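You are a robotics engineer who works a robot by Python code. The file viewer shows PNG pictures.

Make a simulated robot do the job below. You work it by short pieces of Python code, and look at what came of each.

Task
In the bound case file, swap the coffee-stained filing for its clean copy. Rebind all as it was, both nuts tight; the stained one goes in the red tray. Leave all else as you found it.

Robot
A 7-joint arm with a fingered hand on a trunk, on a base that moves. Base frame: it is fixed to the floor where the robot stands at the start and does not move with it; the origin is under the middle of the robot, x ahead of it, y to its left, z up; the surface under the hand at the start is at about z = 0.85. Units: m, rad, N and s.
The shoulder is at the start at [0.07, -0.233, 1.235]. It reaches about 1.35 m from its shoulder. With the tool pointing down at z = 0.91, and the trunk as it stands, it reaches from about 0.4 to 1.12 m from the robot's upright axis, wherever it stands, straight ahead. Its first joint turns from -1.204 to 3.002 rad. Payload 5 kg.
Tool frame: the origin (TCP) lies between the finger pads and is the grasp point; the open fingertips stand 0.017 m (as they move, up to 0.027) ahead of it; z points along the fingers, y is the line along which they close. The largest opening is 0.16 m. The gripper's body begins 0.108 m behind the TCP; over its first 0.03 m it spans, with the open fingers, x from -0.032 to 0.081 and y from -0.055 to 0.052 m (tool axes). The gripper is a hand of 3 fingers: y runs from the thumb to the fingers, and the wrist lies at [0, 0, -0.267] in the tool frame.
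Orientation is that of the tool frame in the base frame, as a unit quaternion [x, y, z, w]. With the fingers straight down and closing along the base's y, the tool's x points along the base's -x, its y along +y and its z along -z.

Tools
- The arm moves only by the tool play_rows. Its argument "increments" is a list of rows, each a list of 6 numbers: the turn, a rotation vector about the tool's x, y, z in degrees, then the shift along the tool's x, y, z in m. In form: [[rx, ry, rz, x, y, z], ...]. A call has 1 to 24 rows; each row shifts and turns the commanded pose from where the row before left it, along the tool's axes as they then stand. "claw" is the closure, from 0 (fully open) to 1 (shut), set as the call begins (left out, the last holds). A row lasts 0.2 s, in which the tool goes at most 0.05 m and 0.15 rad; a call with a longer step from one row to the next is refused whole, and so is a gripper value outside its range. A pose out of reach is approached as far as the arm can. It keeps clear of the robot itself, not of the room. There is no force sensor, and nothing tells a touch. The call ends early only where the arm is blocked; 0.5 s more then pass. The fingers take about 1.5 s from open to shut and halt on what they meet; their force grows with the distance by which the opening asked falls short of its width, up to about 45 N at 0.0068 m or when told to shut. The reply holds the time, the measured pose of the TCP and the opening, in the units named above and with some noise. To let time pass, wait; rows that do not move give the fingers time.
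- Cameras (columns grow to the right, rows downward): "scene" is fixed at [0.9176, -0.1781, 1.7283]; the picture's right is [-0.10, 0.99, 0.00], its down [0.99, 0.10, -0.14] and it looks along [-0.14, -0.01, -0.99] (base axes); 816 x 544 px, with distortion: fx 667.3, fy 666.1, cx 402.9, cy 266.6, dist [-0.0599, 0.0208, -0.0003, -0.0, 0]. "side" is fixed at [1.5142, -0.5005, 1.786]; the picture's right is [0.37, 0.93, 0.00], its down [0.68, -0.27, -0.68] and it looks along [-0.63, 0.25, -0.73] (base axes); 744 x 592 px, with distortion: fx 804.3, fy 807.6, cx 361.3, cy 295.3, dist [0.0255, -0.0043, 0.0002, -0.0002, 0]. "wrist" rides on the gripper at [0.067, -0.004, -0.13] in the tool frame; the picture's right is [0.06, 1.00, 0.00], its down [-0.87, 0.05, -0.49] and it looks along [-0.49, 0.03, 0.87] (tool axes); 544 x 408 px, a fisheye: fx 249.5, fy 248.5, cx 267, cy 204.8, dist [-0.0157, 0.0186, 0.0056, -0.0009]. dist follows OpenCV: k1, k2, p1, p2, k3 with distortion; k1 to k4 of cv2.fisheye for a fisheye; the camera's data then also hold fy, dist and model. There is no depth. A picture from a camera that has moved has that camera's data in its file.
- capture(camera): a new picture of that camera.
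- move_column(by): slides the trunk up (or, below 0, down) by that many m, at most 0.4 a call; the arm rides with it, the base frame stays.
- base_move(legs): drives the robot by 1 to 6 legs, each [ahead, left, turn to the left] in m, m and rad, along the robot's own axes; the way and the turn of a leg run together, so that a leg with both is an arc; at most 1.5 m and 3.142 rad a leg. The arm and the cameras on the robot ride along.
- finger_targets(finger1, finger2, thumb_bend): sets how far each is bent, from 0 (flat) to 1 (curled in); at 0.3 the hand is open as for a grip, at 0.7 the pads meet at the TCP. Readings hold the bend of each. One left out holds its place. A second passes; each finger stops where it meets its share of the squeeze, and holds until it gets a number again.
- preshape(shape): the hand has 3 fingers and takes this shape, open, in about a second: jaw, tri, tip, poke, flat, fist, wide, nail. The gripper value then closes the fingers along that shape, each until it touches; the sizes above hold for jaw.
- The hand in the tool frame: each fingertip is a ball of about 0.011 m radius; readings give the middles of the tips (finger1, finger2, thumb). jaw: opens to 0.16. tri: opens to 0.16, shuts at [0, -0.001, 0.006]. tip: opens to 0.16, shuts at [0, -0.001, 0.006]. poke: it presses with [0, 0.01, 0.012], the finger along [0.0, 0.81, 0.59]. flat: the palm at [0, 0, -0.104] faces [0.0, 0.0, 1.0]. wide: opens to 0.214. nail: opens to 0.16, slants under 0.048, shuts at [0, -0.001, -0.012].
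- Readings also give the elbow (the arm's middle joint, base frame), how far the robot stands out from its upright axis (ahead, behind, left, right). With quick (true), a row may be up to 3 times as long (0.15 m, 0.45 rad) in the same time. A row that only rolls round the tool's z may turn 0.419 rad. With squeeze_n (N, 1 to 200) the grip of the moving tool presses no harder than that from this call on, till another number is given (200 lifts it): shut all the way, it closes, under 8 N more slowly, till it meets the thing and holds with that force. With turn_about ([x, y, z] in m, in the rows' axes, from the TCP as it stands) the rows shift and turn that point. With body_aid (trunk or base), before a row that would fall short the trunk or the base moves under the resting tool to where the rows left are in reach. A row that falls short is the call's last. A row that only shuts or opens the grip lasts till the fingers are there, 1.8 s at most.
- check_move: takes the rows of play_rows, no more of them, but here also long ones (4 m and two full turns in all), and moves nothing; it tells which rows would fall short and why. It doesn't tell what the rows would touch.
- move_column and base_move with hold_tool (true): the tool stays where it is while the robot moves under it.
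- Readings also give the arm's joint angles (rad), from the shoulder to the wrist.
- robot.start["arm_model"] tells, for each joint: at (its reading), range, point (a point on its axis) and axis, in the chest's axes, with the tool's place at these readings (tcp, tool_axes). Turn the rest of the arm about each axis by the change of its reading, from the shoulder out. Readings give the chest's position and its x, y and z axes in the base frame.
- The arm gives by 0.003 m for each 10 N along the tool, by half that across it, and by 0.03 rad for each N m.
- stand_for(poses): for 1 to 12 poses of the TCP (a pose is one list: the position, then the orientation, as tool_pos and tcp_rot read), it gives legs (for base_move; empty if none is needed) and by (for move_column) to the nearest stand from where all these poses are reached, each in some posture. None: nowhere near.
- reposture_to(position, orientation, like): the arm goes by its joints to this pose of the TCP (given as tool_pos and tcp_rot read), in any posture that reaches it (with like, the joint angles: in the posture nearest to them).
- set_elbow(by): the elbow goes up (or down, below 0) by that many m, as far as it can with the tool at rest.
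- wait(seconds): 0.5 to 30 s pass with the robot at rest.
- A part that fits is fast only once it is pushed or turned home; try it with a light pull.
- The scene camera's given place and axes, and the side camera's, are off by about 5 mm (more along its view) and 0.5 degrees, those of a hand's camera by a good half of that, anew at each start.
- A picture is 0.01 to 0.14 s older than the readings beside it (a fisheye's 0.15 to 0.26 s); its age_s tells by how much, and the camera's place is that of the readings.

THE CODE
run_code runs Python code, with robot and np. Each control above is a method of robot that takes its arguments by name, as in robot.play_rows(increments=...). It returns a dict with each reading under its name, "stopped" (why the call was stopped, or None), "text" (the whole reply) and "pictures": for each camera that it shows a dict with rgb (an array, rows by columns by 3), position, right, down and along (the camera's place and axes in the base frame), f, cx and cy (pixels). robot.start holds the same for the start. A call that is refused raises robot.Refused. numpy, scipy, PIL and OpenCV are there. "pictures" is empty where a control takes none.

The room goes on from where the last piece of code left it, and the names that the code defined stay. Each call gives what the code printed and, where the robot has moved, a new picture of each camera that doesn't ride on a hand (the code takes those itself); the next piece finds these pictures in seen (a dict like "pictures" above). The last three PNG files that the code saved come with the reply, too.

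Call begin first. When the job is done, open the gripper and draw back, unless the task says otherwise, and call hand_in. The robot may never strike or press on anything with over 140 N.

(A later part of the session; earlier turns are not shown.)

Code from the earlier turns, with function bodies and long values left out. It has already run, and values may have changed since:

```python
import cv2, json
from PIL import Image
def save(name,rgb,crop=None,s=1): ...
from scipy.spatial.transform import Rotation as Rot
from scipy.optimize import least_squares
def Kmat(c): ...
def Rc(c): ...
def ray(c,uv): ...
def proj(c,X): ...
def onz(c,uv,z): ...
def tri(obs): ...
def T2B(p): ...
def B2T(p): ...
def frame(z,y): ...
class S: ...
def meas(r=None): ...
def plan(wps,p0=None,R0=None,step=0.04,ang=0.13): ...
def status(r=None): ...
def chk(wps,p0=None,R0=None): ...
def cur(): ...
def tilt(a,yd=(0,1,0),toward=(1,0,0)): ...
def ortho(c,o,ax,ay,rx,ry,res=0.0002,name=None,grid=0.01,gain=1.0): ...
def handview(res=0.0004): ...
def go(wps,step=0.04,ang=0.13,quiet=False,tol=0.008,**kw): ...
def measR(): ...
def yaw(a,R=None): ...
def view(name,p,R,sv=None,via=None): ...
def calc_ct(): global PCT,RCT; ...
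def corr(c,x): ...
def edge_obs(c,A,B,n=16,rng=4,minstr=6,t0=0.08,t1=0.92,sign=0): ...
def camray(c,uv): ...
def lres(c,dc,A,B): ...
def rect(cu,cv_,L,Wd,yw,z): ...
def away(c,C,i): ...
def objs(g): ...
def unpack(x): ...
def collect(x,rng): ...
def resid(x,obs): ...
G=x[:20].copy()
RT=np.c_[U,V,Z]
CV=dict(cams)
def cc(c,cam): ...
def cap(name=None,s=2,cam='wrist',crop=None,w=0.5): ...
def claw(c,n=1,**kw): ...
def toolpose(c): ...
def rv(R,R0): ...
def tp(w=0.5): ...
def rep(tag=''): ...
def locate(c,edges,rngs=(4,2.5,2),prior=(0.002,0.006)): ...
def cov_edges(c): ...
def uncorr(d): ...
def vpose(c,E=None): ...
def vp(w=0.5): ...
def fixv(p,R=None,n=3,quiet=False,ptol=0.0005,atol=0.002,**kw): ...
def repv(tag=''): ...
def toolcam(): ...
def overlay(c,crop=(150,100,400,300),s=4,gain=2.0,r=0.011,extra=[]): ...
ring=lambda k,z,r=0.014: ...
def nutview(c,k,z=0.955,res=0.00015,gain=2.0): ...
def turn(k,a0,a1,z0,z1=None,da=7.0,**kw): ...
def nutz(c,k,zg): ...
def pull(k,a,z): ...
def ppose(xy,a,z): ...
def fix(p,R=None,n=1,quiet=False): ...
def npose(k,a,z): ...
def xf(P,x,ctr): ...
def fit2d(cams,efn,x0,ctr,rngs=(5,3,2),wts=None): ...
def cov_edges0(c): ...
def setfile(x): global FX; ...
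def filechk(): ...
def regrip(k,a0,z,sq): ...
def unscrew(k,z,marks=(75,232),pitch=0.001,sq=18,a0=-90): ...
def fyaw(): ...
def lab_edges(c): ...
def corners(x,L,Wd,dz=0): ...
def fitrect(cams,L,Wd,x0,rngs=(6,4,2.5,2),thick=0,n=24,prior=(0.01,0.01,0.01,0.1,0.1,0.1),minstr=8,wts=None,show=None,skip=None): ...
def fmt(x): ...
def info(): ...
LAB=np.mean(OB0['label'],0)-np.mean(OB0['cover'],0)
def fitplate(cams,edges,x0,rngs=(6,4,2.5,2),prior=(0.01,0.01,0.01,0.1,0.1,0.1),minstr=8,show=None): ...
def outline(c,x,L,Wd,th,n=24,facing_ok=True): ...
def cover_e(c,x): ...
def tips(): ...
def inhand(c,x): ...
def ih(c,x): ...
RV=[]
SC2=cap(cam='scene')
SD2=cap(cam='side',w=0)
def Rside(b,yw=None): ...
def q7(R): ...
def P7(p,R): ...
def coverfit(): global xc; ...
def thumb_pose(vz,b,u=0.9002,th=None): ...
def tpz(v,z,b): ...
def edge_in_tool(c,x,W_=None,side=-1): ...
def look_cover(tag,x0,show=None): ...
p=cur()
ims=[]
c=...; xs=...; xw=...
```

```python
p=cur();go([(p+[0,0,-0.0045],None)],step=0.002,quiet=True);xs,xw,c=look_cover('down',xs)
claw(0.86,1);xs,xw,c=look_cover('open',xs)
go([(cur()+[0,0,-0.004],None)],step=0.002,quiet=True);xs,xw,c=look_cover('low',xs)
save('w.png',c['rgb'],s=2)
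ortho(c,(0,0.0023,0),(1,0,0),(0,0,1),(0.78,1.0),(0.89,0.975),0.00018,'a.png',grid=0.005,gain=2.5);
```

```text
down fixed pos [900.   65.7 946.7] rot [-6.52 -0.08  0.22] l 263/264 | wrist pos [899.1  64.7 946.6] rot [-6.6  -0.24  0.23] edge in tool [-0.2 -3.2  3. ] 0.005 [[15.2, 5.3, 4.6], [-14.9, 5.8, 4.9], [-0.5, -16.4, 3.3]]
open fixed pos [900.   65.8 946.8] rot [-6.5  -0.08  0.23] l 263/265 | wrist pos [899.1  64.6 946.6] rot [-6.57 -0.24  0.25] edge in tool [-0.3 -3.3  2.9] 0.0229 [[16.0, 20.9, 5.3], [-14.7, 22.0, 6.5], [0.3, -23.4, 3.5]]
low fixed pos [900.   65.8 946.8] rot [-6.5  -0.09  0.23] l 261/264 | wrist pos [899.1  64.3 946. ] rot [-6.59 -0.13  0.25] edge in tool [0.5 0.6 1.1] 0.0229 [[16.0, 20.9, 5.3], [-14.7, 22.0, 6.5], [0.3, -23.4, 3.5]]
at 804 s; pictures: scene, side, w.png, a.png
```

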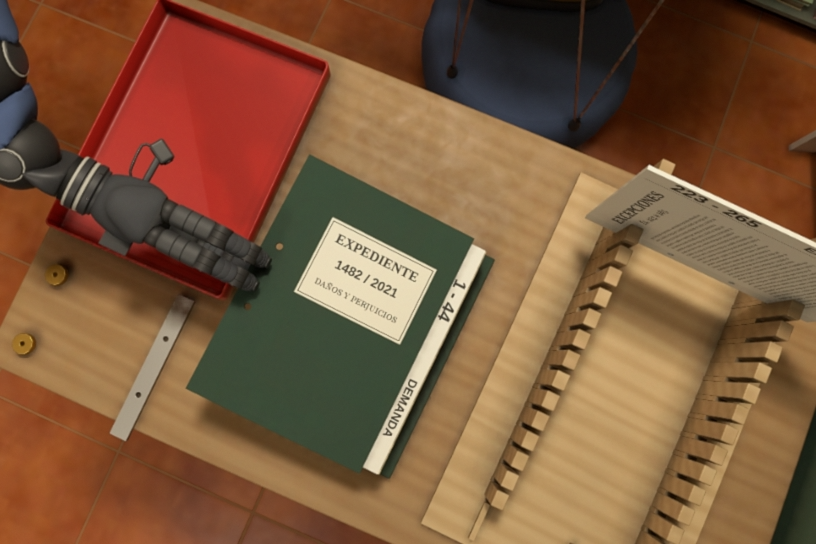

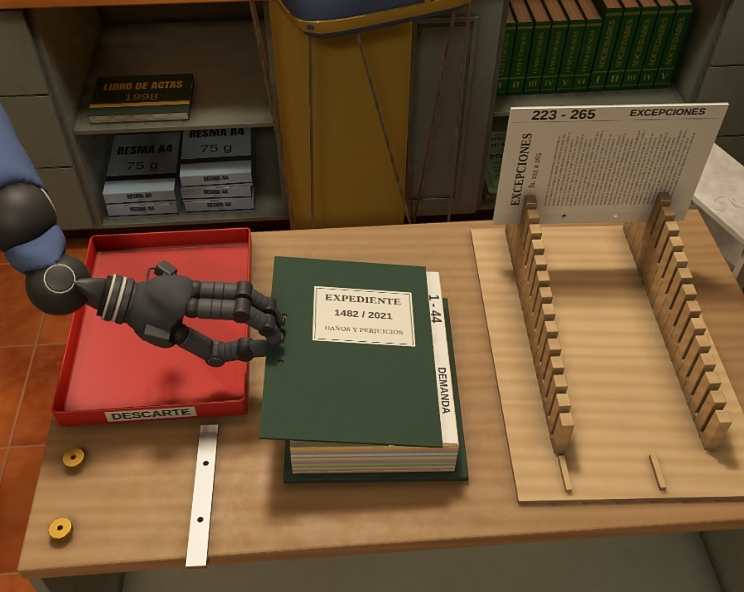

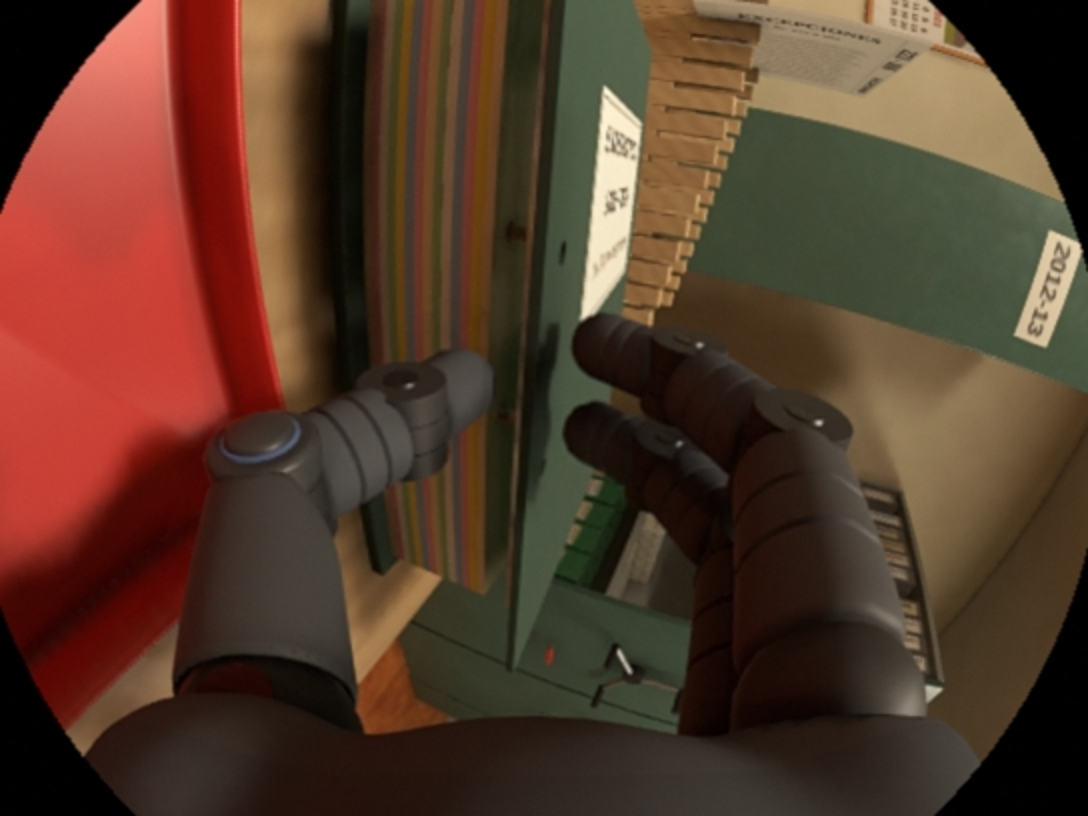

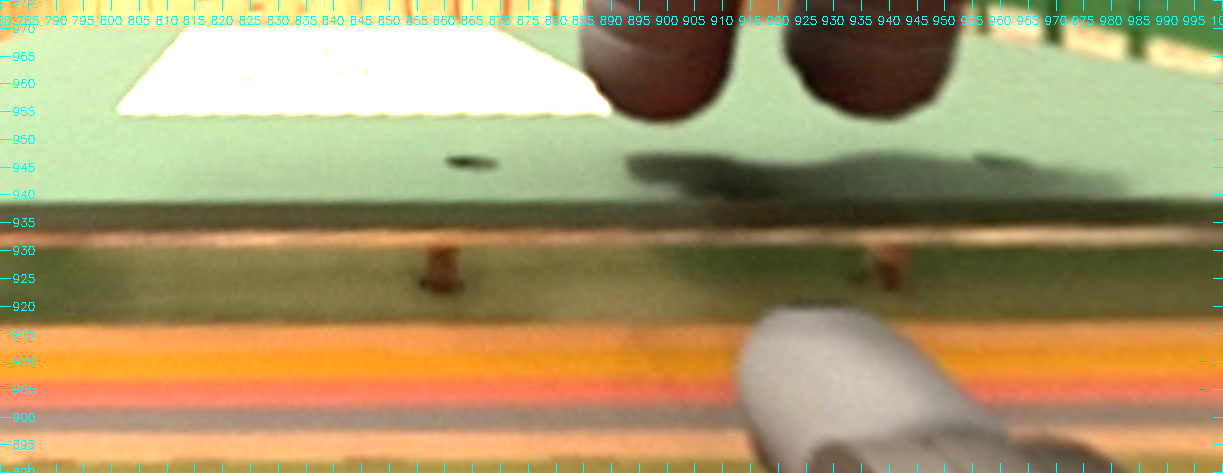

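```python
PIN=np.array([0,-0.001,0.005])
def pinch_pose(pt,R): return np.array(pt)-B2T(R@PIN),R
def platept(x,loc): return x[:3]+Rot.from_rotvec(x[3:]).apply(loc)
pt=platept(xs,[0,-G[3]/2+0.017,-0.0015]);print(pt)
R10=Rside(9,np.degrees(xs[5]))
pt0=platept(xs,[0,-G[3]/2+0.0,-0.0015])
go([pinch_pose(pt0,R10)],step=0.004,ang=0.06,quiet=True)
xs,xw,c=look_cover('square',xs)
go([pinch_pose(pt,R10)],step=0.004,quiet=True)
xs,xw,c=look_cover('in',xs)
e=edge_in_tool(c,xw)/1000;err=e-np.array([0,-0.001+0.0015-0.0007,0.005-0.017]);print('err',err)
if abs(err[1])>0.001 or abs(err[2])>0.001:
    go([(cur()+B2T(S.R@(err*[0,1,1])),None)],quiet=True);xs,xw,c=look_cover('adj',xs)
claw(1,3,squeeze_n=35)
xs,xw,c=look_cover('closed',xs);save('w.png',c['rgb'],s=2)
```

```text
[ 0.9004 -0.0288  0.956 ]
square fixed pos [900.   65.8 946.8] rot [-6.49 -0.08  0.23] l 265/266 | wrist pos [900.6  66.8 944.6] rot [-6.95 -0.07 -0.16] edge in tool [-0.2  0.6  5.8] 0.0232 [[16.0, 20.9, 5.3], [-14.7, 22.0, 6.5], [0.3, -23.4, 3.5]]
in fixed pos [900.   65.8 946.8] rot [-6.48 -0.08  0.22] l 261/264 | wrist pos [901.9  66.6 943.8] rot [-7.04 -0.12 -0.83] edge in tool [ -1.1   0.1 -10.2] 0.0232 [[16.0, 20.9, 5.3], [-14.7, 22.0, 6.5], [0.3, -23.4, 3.5]]
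err [-0.0011  0.0003  0.0018]
adj fixed pos [900.   65.8 946.8] rot [-6.5  -0.08  0.23] l 264/264 | wrist pos [903.8  66.8 944.6] rot [-7.1  -0.09 -1.31] edge in tool [ -1.   -0.2 -13. ] 0.0232 [[16.0, 20.9, 5.3], [-14.7, 22.0, 6.5], [0.3, -23.4, 3.5]]
closed fixed pos [899.8  65.5 946.9] rot [-6.61 -0.07  0.14] l 262/265 | wrist pos [896.6  66.6 945.8] rot [-6.77 -0.18 -0.24] edge in tool [  4.3   0.2 -14.4] 0.0005 [[15.0, 9.1, 5.5], [-14.6, 9.1, 6.2], [0.4, -11.3, 3.9]]
at 811 s; pictures: scene, side, w.png
```

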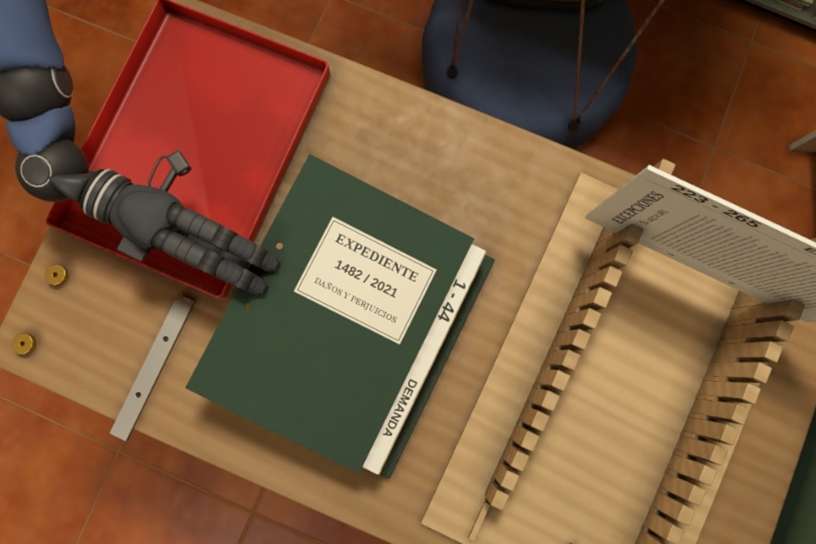

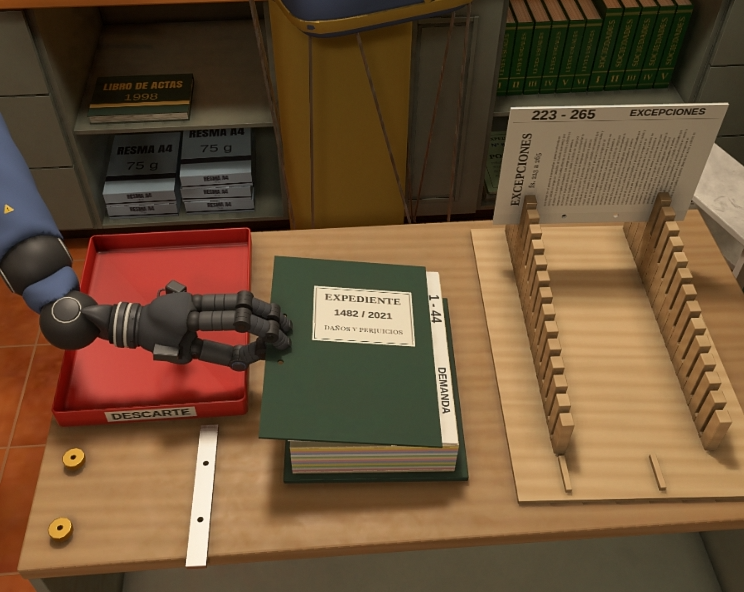

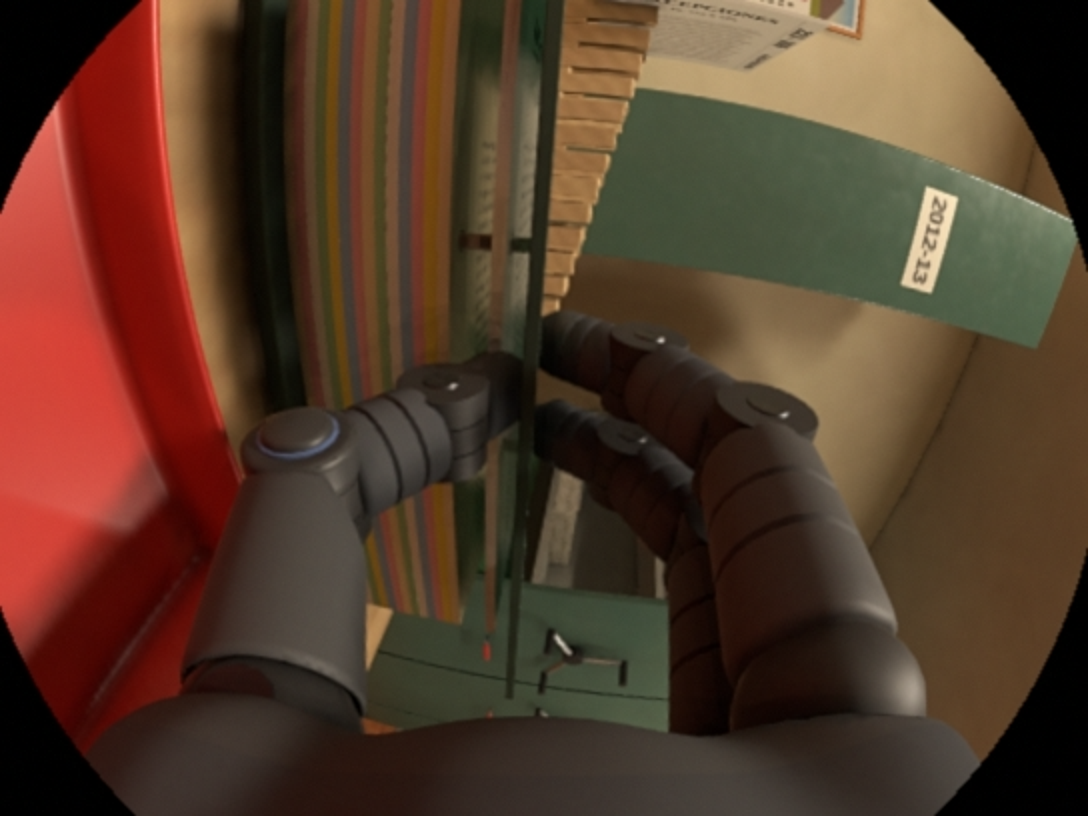

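```python
def arc(p0,R0,piv,deg,lift=0.0,n=12,axis=None):
    "rotate the tool rigidly about the line through piv along u; deg>0 raises the spine side"
    ax=np.array([np.cos(FX[2]),np.sin(FX[2]),0]) if axis is None else axis;W=[]
    for i in range(1,n+1):
        Q=Rot.from_rotvec(-np.radians(deg)*i/n*ax)
        W.append((piv+Q.apply(p0-piv)+[0,0,lift*i/n],RT@Q.as_matrix()@RT.T@R0))
    return W
def movex(x,p0,R0,p1,R1):
    "plate pose carried rigidly by the tool from (p0,R0) to (p1,R1)"
    Q=RT.T@R1@R0.T@RT
    return np.r_[p1+Q@(x[:3]-p0),Rot.from_matrix(Q@Rot.from_rotvec(x[3:]).as_matrix()).as_rotvec()]
piv=platept(xs,[0,G[3]/2,-0.003]);print(piv)
p0,R0=cur(),S.R.copy();x0=xs.copy()
W=arc(p0,R0,piv,81,0.012,n=27);chk(W[2::3])
go(W[:8],step=0.012,quiet=True)
xs,xw,c=look_cover('24',movex(x0,p0,R0,cur(),S.R),show='a.png')
print(fmt(movex(x0,p0,R0,cur(),S.R)))
```

```text
[0.8995 0.1765 0.931 ]
every row is in reach
fingertips at the last pose, as now bent (base frame): [[0.889, -0.149, 1.145], [0.917, -0.16, 1.146], [0.896, -0.173, 1.147]]
24 fixed pos [900.   78.9 990.4] rot [-34.03   0.06   0.32] l 236/237 | wrist pos [898.7  72.7 995.5] rot [-35.57  -0.61  -1.52] edge in tool [  5.    6.5 -21.3] 0.0006 [[15.0, 9.1, 5.5], [-14.6, 9.1, 6.2], [0.4, -11.3, 3.9]]
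pos [899.7  81.6 994.2] rot [-30.61  -0.17   0.15]
at 814 s; pictures: scene, side, a.png
```

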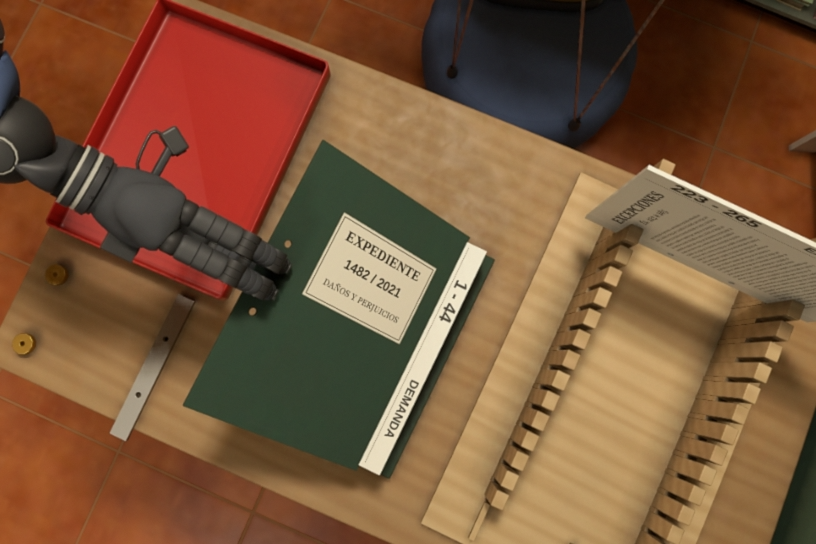

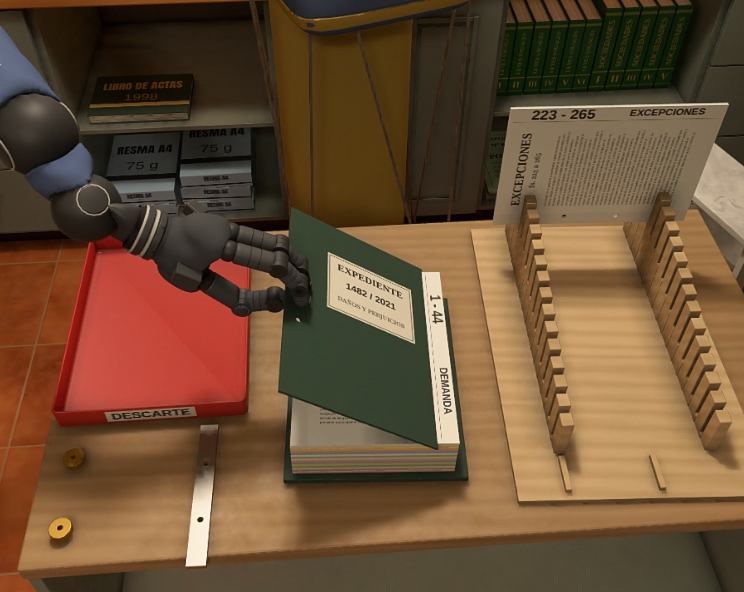

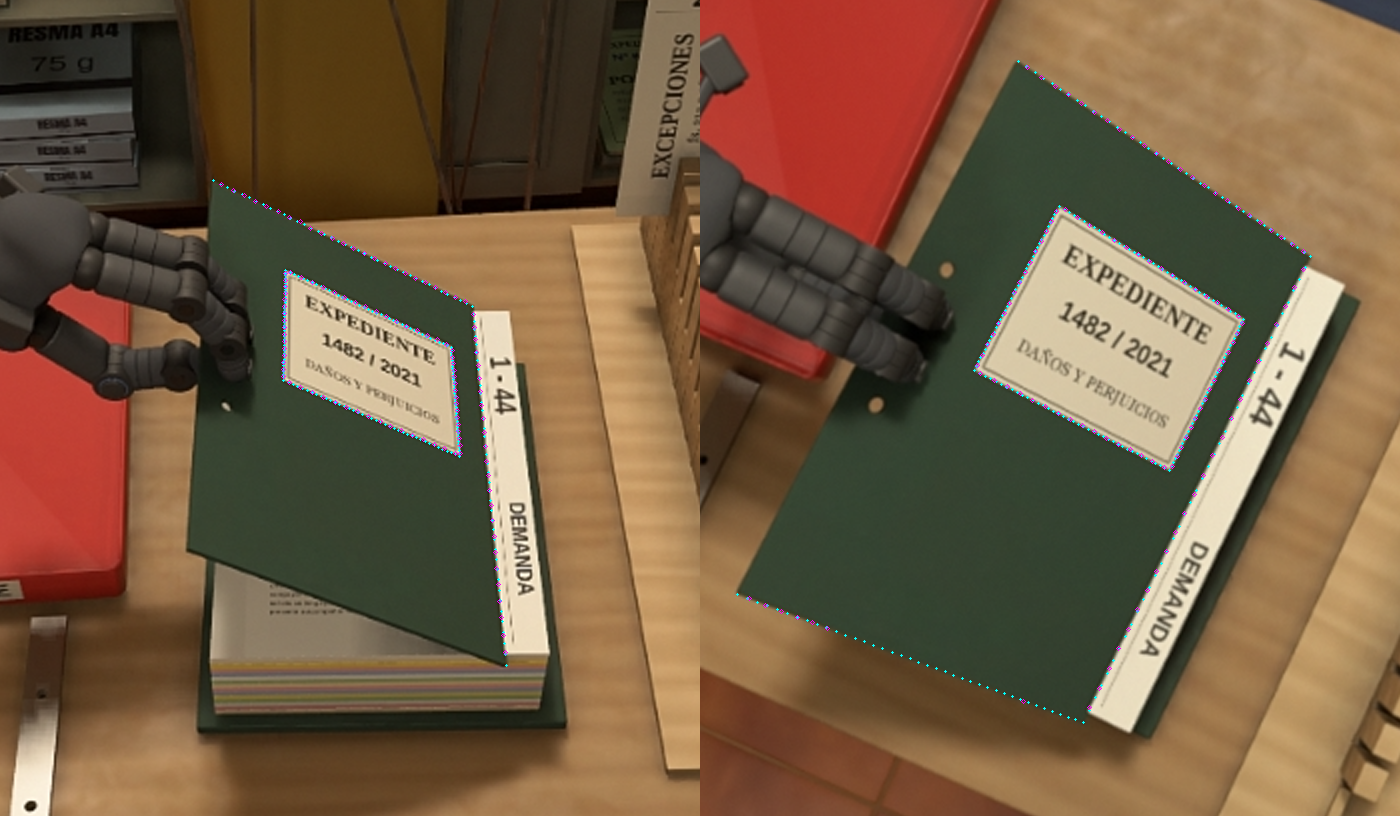

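```python
go(W[8:],step=0.014,quiet=True)
go([(cur()+[0,0,0.03],yaw(fyaw()))],step=0.008);
xp=movex(x0,p0,R0,cur(),S.R);print(fmt(xp))
c=cap('w.png');print(tips())
```

```text
t 820.1 T [0.8985 0.1703 1.182 ] err mm [-0.8 -0.1 -0.8] deg [0.23 0.04 0.03] gap 0.0005 q [2.203, 0.562, -2.189, 1.662, -1.274, 0.496, 1.368] stop None
pos [ 899.1  174.8 1085.1] rot [-87.61  -0.35   0.21]
[[15.0, 9.1, 5.5], [-14.6, 9.1, 6.2], [0.0, -9.7, 4.0]]
at 821 s; pictures: scene, side, w.png
```

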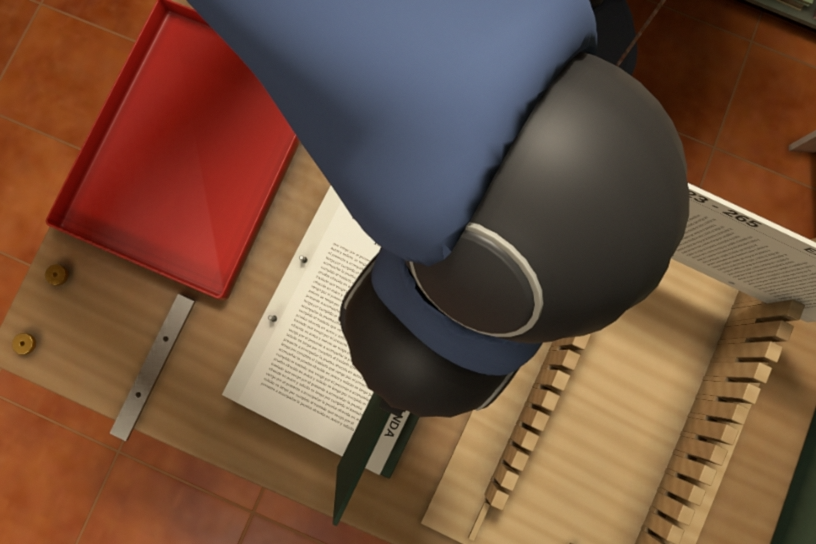

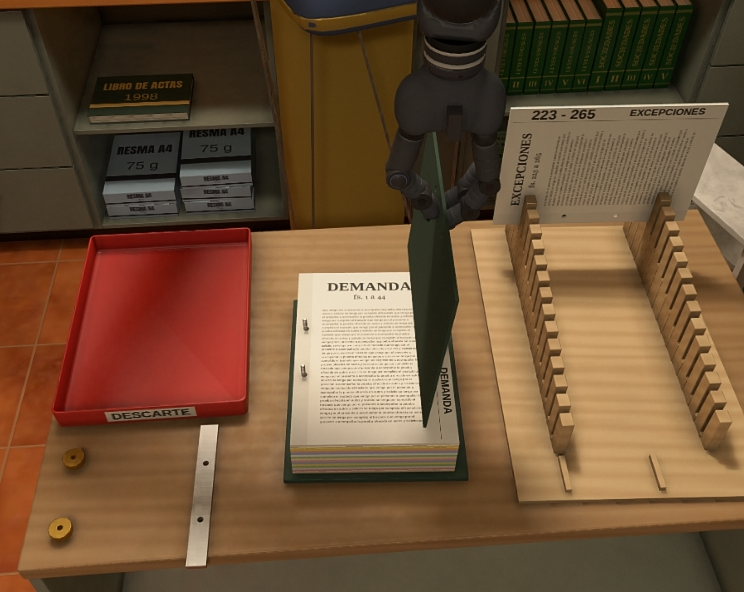

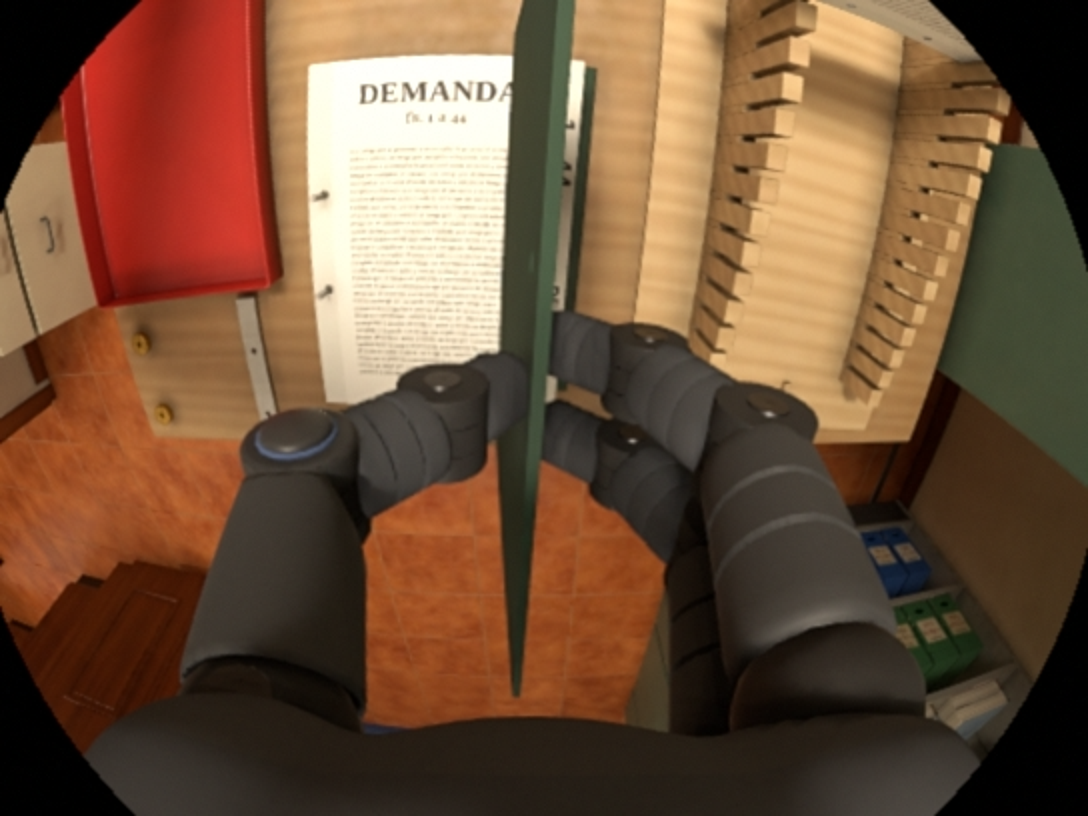

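```python
def tooth(g,i,side):
    "top face of tooth i (0 = far end); side 0 left comb, 1 right comb"
    u0,v0,yw,pit,tl,tw,sp,z0,st=g
    a=np.array([np.cos(yw),np.sin(yw),0]);b=np.array([-a[1],a[0],0])
    o=np.array([u0,v0,z0+i*st])-a*pit*i+b*sp*(side-0.5)
    return rect(o[0],o[1],tl,tw,yw,o[2])
gr=np.array([1.008,0.441,0.0177,0.0253,0.0183,0.016,0.2,0.928,0.0058])
rcams=RV+[CV['r1'],SC2,SD2]
def drawrack(c,g,s=2):
    im=cv2.resize(c['rgb'],None,fx=s,fy=s,interpolation=cv2.INTER_CUBIC)
    for sd_ in (0,1):
        for i in range(13):
            q=proj(c,T2B(np.array(tooth(g,i,sd_))))*s+(s-1)/2
            cv2.polylines(im,[np.round(q*16).astype(np.int32)],True,(0,255,255),1,cv2.LINE_AA,4)
    return im
g=gr.copy()
for rng in (4,3,2,1.5,1.5):
    obs=[]
    for c_ in rcams:
        for sd_ in (0,1):
            for i in range(12):
                C=tooth(g,i,sd_)
                for k in range(4):
                    e=edge_obs(c_,C[k],C[(k+1)%4],2,rng,7,0.4,0.6)
                    if len(e): obs.append((c_,i,sd_,k,camray(c_,e)))
    def f(g):
        T_={(i,s_):tooth(g,i,s_) for i in range(12) for s_ in (0,1)}
        r=np.concatenate([lres(c_,dc,T_[i,s_][k],T_[i,s_][(k+1)%4]) for c_,i,s_,k,dc in obs])/0.6
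        return np.r_[np.sign(r)*np.sqrt(2*np.log1p(r**2/2)),(g-gr)/0.005]
    s=least_squares(f,g,x_scale=0.001,max_nfev=15);g=s.x;print(g,len(s.fun),np.median(np.abs(s.fun)))
RK=g
Image.fromarray(drawrack(RV[1],g,3)[200:900,400:1500]).save('a.png');Image.fromarray(drawrack(SD2,g,3)[560:1420,1450:2232]).save('b.png');Image.fromarray(drawrack(SC2,g,3)[650:1632,1400:2448]).save('c.png')
```

```text
[1.0096 0.4394 0.0163 0.0259 0.0193 0.0155 0.1998 0.9253 0.006 ] 922 0.5358376835869323
[1.01   0.4392 0.0157 0.026  0.0194 0.0155 0.1997 0.9255 0.0059] 926 0.48933661653474914
[1.01   0.4393 0.0158 0.026  0.0194 0.0155 0.1997 0.9254 0.0059] 941 0.4756985360829874
[1.0099 0.4392 0.0156 0.026  0.0193 0.0154 0.1997 0.9254 0.0059] 934 0.4602232067399732
[1.0099 0.4392 0.0156 0.026  0.0193 0.0154 0.1997 0.9254 0.0059] 935 0.45973891840087655
at 821 s; pictures: a.png, b.png, c.png
```

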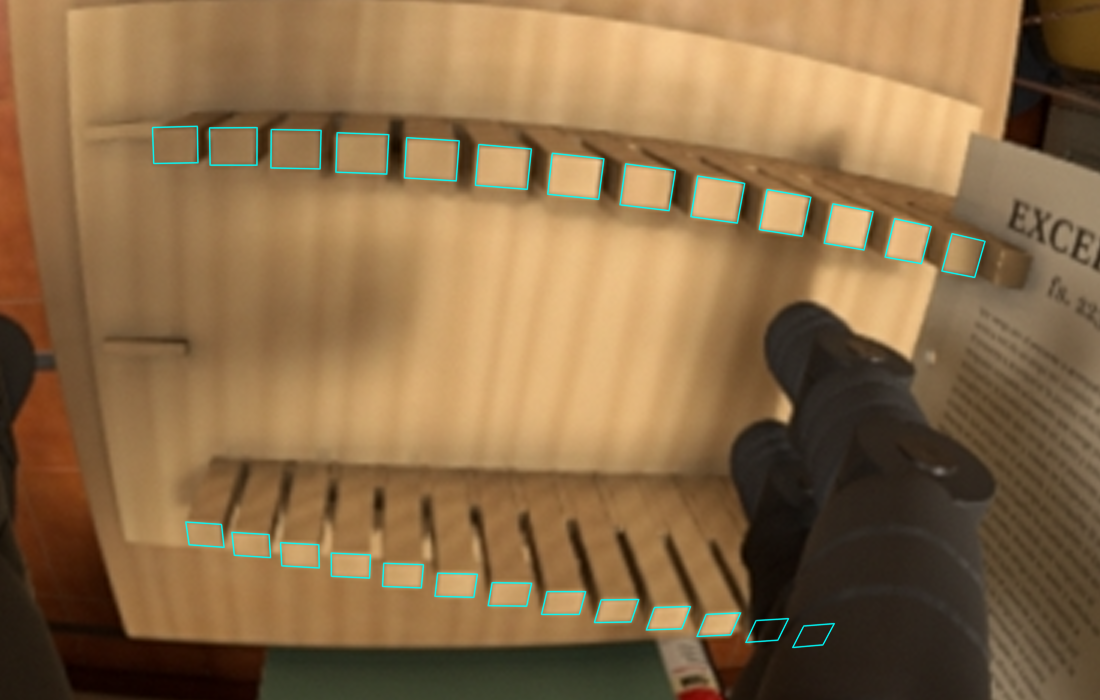

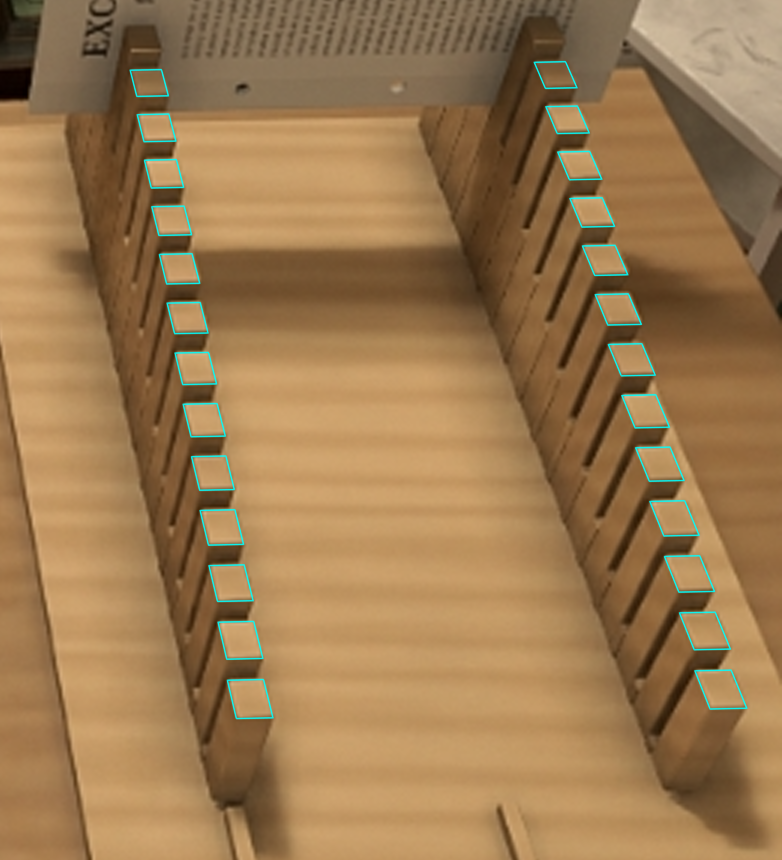

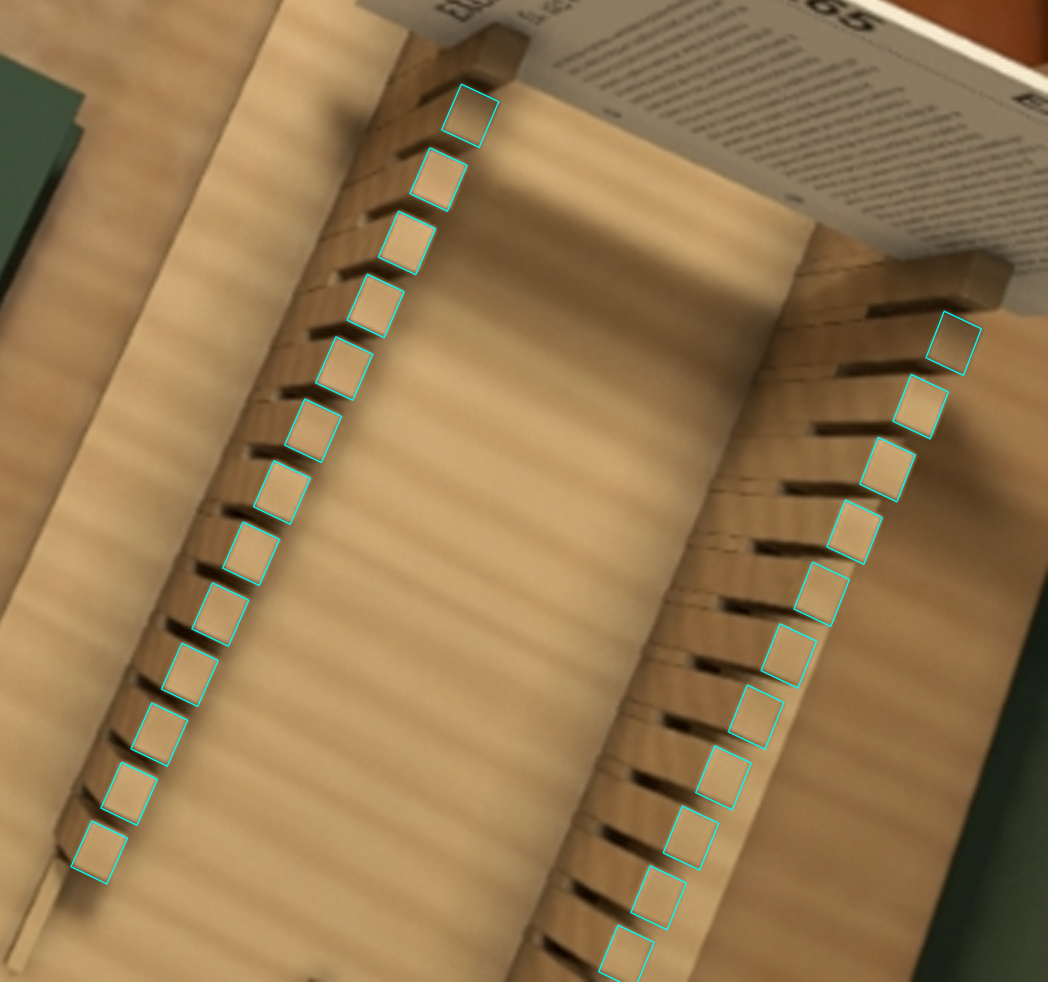

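```python
def slot(j):
    u0,v0,yw,pit,tl,tw,sp,z0,st=RK
    return np.array([u0-pit*(j+.5)*np.cos(yw),v0-pit*(j+.5)*np.sin(yw),z0+j*st])
Rs_=yaw(-90+np.degrees(RK[2]))
s0=slot(0);print(s0)
w=[((0.9,0.17,1.21),yaw(0)),((0.96,0.3,1.2),yaw(-45)),((s0[0],s0[1],1.175),Rs_)]
r=chk(w+[((s0[0],s0[1],1.07),Rs_)])
```

```text
[0.9969 0.439  0.9254]
every row is in reach
fingertips at the last pose, as now bent (base frame): [[1.101, 0.065, 1.064], [1.09, 0.036, 1.063], [1.078, 0.057, 1.065]]
at 821 s; pictures: scene, side
```

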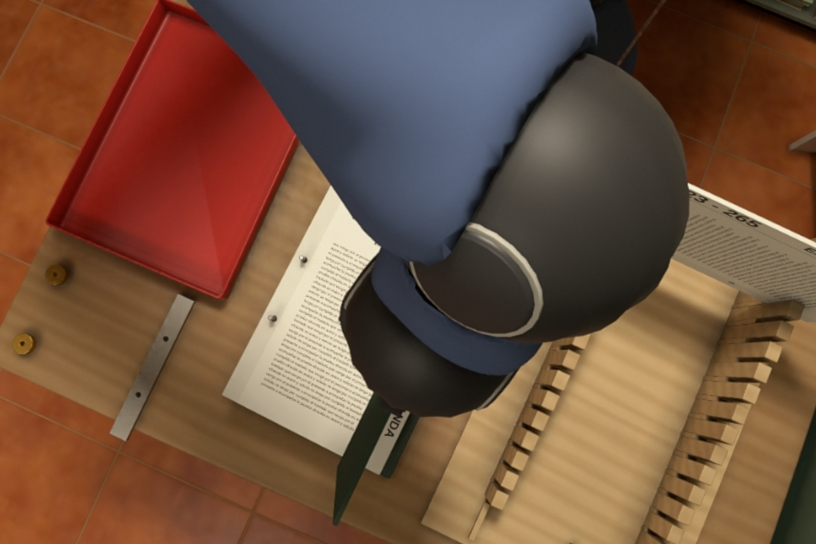

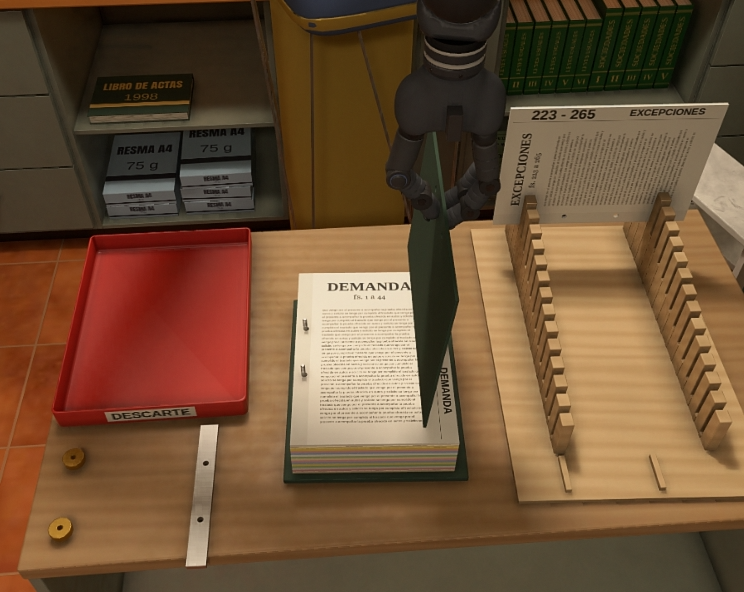

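```python
go(w,step=0.02,ang=0.08)
xp=movex(x0,p0,R0,cur(),S.R);print(fmt(xp))
c=cap('w.png');sd=cap(cam='side',w=0);sc=cap(cam='scene',w=0)
def cover_e2(c,x):
    R=Rot.from_rotvec(x[3:]);cam=R.inv().apply(B2T(c['position'])-x[:3])
    if cam[2]>0.02: return cover_e(c,x)
    return []
best=None
for d in (0,-3,-6,3):
    xg=xp.copy();Q=Rot.from_rotvec([0,np.radians(-d),0]);xg[:3]=cur()+Q.apply(xp[:3]-cur());xg[3:]=(Q*Rot.from_rotvec(xp[3:])).as_rotvec()
    xs=fitplate([sd,sc],cover_e2,xg);print(d,fmt(xs),info())
    if best is None or S.fitinfo['inl']>best[0]: best=(S.fitinfo['inl'],xs)
xs=fitplate([sd,sc,c],cover_e2,best[1],show='a.png');print(fmt(xs),info())
print([np.round(platept(xs,[a*0.1,G[3]/2,-0.0015])*1000,1) for a in(-1,1)],platept(xs,[0,-G[3]/2,-0.0015]))
```

```text
t 826.2 T [0.9969 0.4385 1.1747] err mm [-0.  -0.6 -0.3] deg [ 0.19 -0.13  0.27] gap 0.0004 q [1.979, 0.007, -2.224, 0.834, -1.365, 0.724, 2.684] stop None
pos [1001.3  439.3 1077.2] rot [-68.02  66.79 -69.76]
0 pos [1005.5  426.9 1090.2] rot [-73.12  63.83 -68.73] sd [2.81 1.71 3.21] [0.21 0.23 0.23] inl 46/48
-3 pos [1005.2  427.1 1089.8] rot [-73.1   63.82 -68.75] sd [2.82 1.71 3.21] [0.21 0.23 0.23] inl 46/48
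-6 pos [ 990.1  436.6 1078.8] rot [-73.15  71.77 -65.51] sd [5.96 3.6  6.88] [0.17 0.56 0.27] inl 68/68
3 pos [1009.   440.2 1075.6] rot [-53.65  64.58 -63.13] sd [5.91 3.69 7.07] [0.71 1.28 0.77] inl 12/25
pos [ 991.  436. 1080.] rot [-73.16  71.86 -65.46] sd [5.96 3.6  6.88] [0.17 0.55 0.27] inl 68/68
[array([977.5, 536.7, 969.4]), array([982.8, 336.8, 967.5])] [0.9989 0.4351 1.1917]
at 827 s; pictures: scene, side, w.png
```

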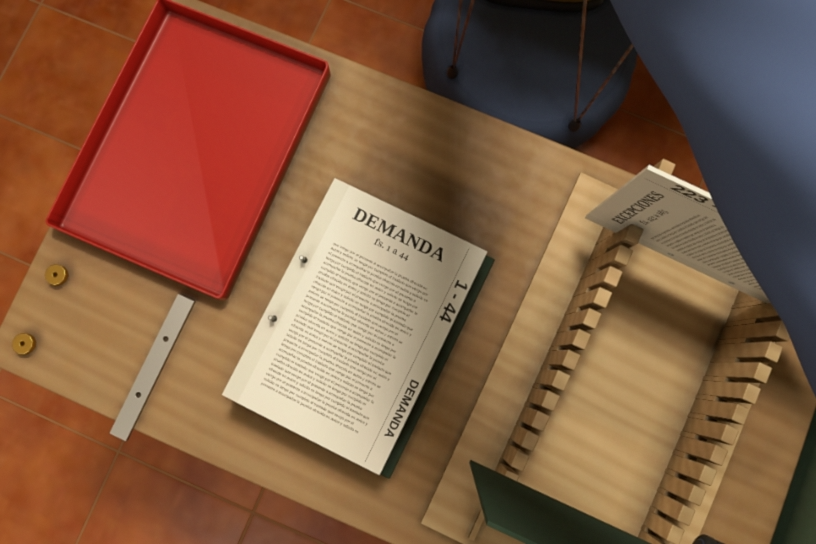

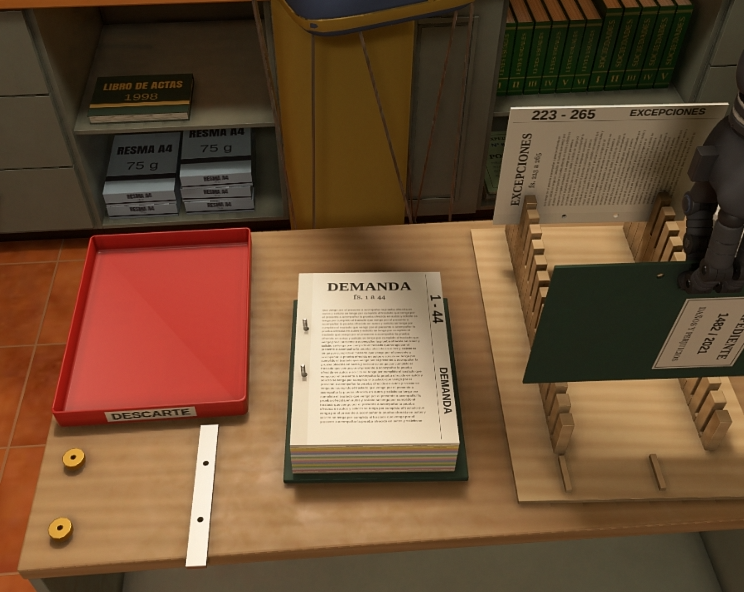

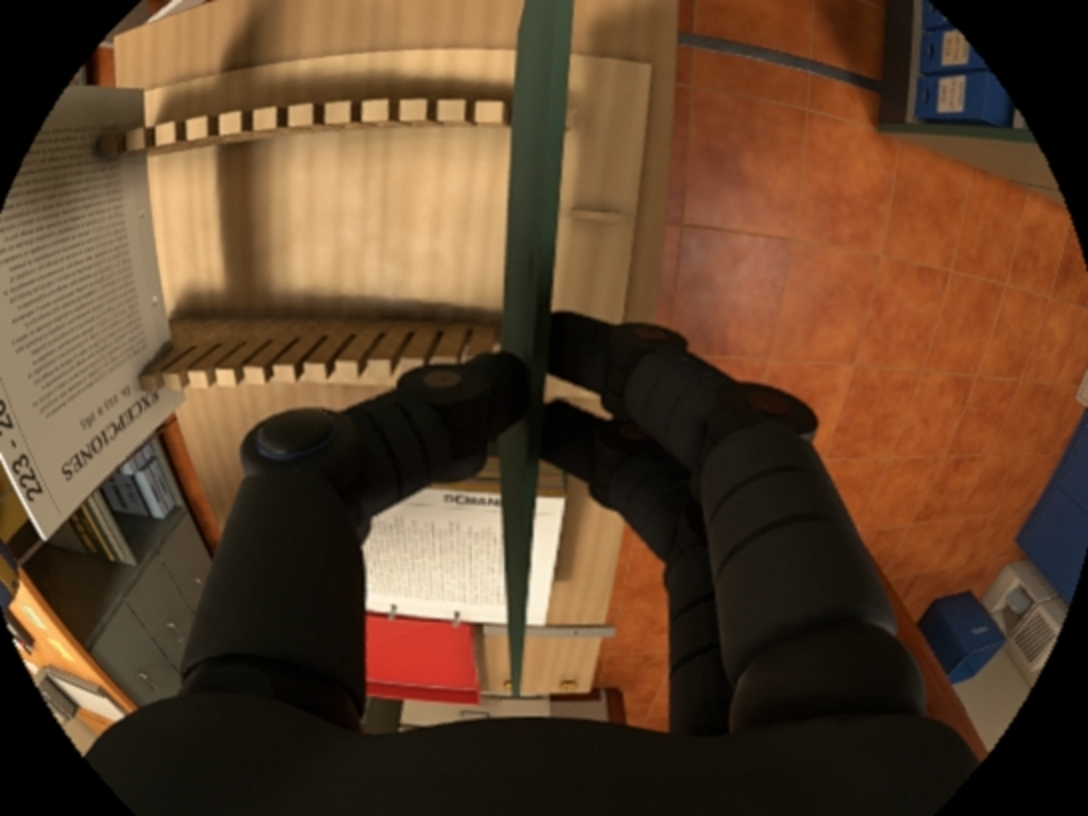

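```python
import itertools
def box_sil(c,x,L,Wd,th,n=30):
    cam=Rot.from_rotvec(x[3:]).inv().apply(B2T(c['position'])-x[:3]);lo=np.array([-L/2,-Wd/2,-th]);hi=np.array([L/2,Wd/2,0]);E=[]
    for ax in (0,1):
        o=[k for k in range(3) if k!=ax]
        for s1,s2 in itertools.product((0,1),(0,1)):
            v1=cam[o[0]]>hi[o[0]] if s1 else cam[o[0]]<lo[o[0]];v2=cam[o[1]]>hi[o[1]] if s2 else cam[o[1]]<lo[o[1]]
            if v1!=v2:
                A=lo.copy();A[o[0]]=(hi if s1 else lo)[o[0]];A[o[1]]=(hi if s2 else lo)[o[1]];B=A.copy();B[ax]=hi[ax];E.append((A,B,n))
    return E
def cover_e3(c,x):
    E=box_sil(c,x,G[2],G[3],0.003);cam=Rot.from_rotvec(x[3:]).inv().apply(B2T(c['position'])-x[:3])
    if cam[2]>0.03:
        Lb=rect(LAB[0],LAB[1],G[8],G[9],0,0.0003);E+=[(Lb[i],Lb[(i+1)%4],16) for i in range(4)]
    return E
def hang(x,W_,th):
    b=[platept(x,[a*0.1,W_/2,-th/2]) for a in(-1,1)];t=platept(x,[0,-W_/2,-th/2]);m=(b[0]+b[1])/2
    if t[2]<m[2]: b=[platept(x,[a*0.1,-W_/2,-th/2]) for a in(-1,1)];t=platept(x,[0,W_/2,-th/2]);m=(b[0]+b[1])/2
    b.sort(key=lambda q:q[1]);d=b[1]-b[0]
    print('bottom',np.round(m*1000,1),'yaw',round(np.degrees(-np.arctan2(d[0],d[1])),2),'roll',round(np.degrees(np.arctan2(d[2],d[1])),2),'lean',round(np.degrees(np.arctan2(t[0]-m[0],t[2]-m[2])),2));return m,d,t
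xs=fitplate([sd,sc,c],cover_e3,best[1],show='a.png');print(fmt(xs),info());m,d,t=hang(xs,G[3],0.003)
```

```text
pos [ 989.6  436.5 1078.3] rot [-73.29  71.87 -65.55] sd [0.03 0.05 0.11] [0.04 0.03 0.03] inl 215/243
bottom [978.6 437.  966.8] yaw 1.49 roll 0.41 lean 4.86
at 827 s; pictures: none, as the robot has not moved
```

```python
def align_hang(xs,W_,th,target,e3,iters=2):
    for it in range(iters):
        m,d,t=hang(xs,W_,th)
        yv=d/np.linalg.norm(d);zv=(t-m)-yv*((t-m)@yv);zv/=np.linalg.norm(zv);A=np.c_[np.cross(yv,zv),yv,zv]
        Bm=Rot.from_rotvec([0,0,RK[2]]).as_matrix();Q=Bm@A.T
        pa,Ra=cur(),S.R.copy();pn=target+Q@(pa-m);Rn=RT@Q@RT.T@Ra
        go([(pn,Rn)],step=0.008,ang=0.03,quiet=True)
        cs=[cap(),cap(cam='side',w=0),cap(cam='scene',w=0)]
        xs=fitplate(cs,e3,movex(xs,pa,Ra,pn,Rn));print(info())
    hang(xs,W_,th);return xs,cs
xs,cs=align_hang(xs,G[3],0.003,s0+[0,0,0.014],cover_e3)
save('w.png',cs[0]['rgb'],s=2)
```

```text
bottom [978.6 437.  966.8] yaw 1.49 roll 0.41 lean 4.86
sd [0.03 0.06 0.11] [0.04 0.03 0.04] inl 215/244
bottom [994.5 439.3 938.3] yaw 0.76 roll 0.07 lean 0.6
sd [0.04 0.06 0.1 ] [0.04 0.03 0.04] inl 175/243
bottom [995.7 437.9 938.6] yaw 0.72 roll -0.23 lean -0.03
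at 829 s; pictures: scene, side, w.png
```

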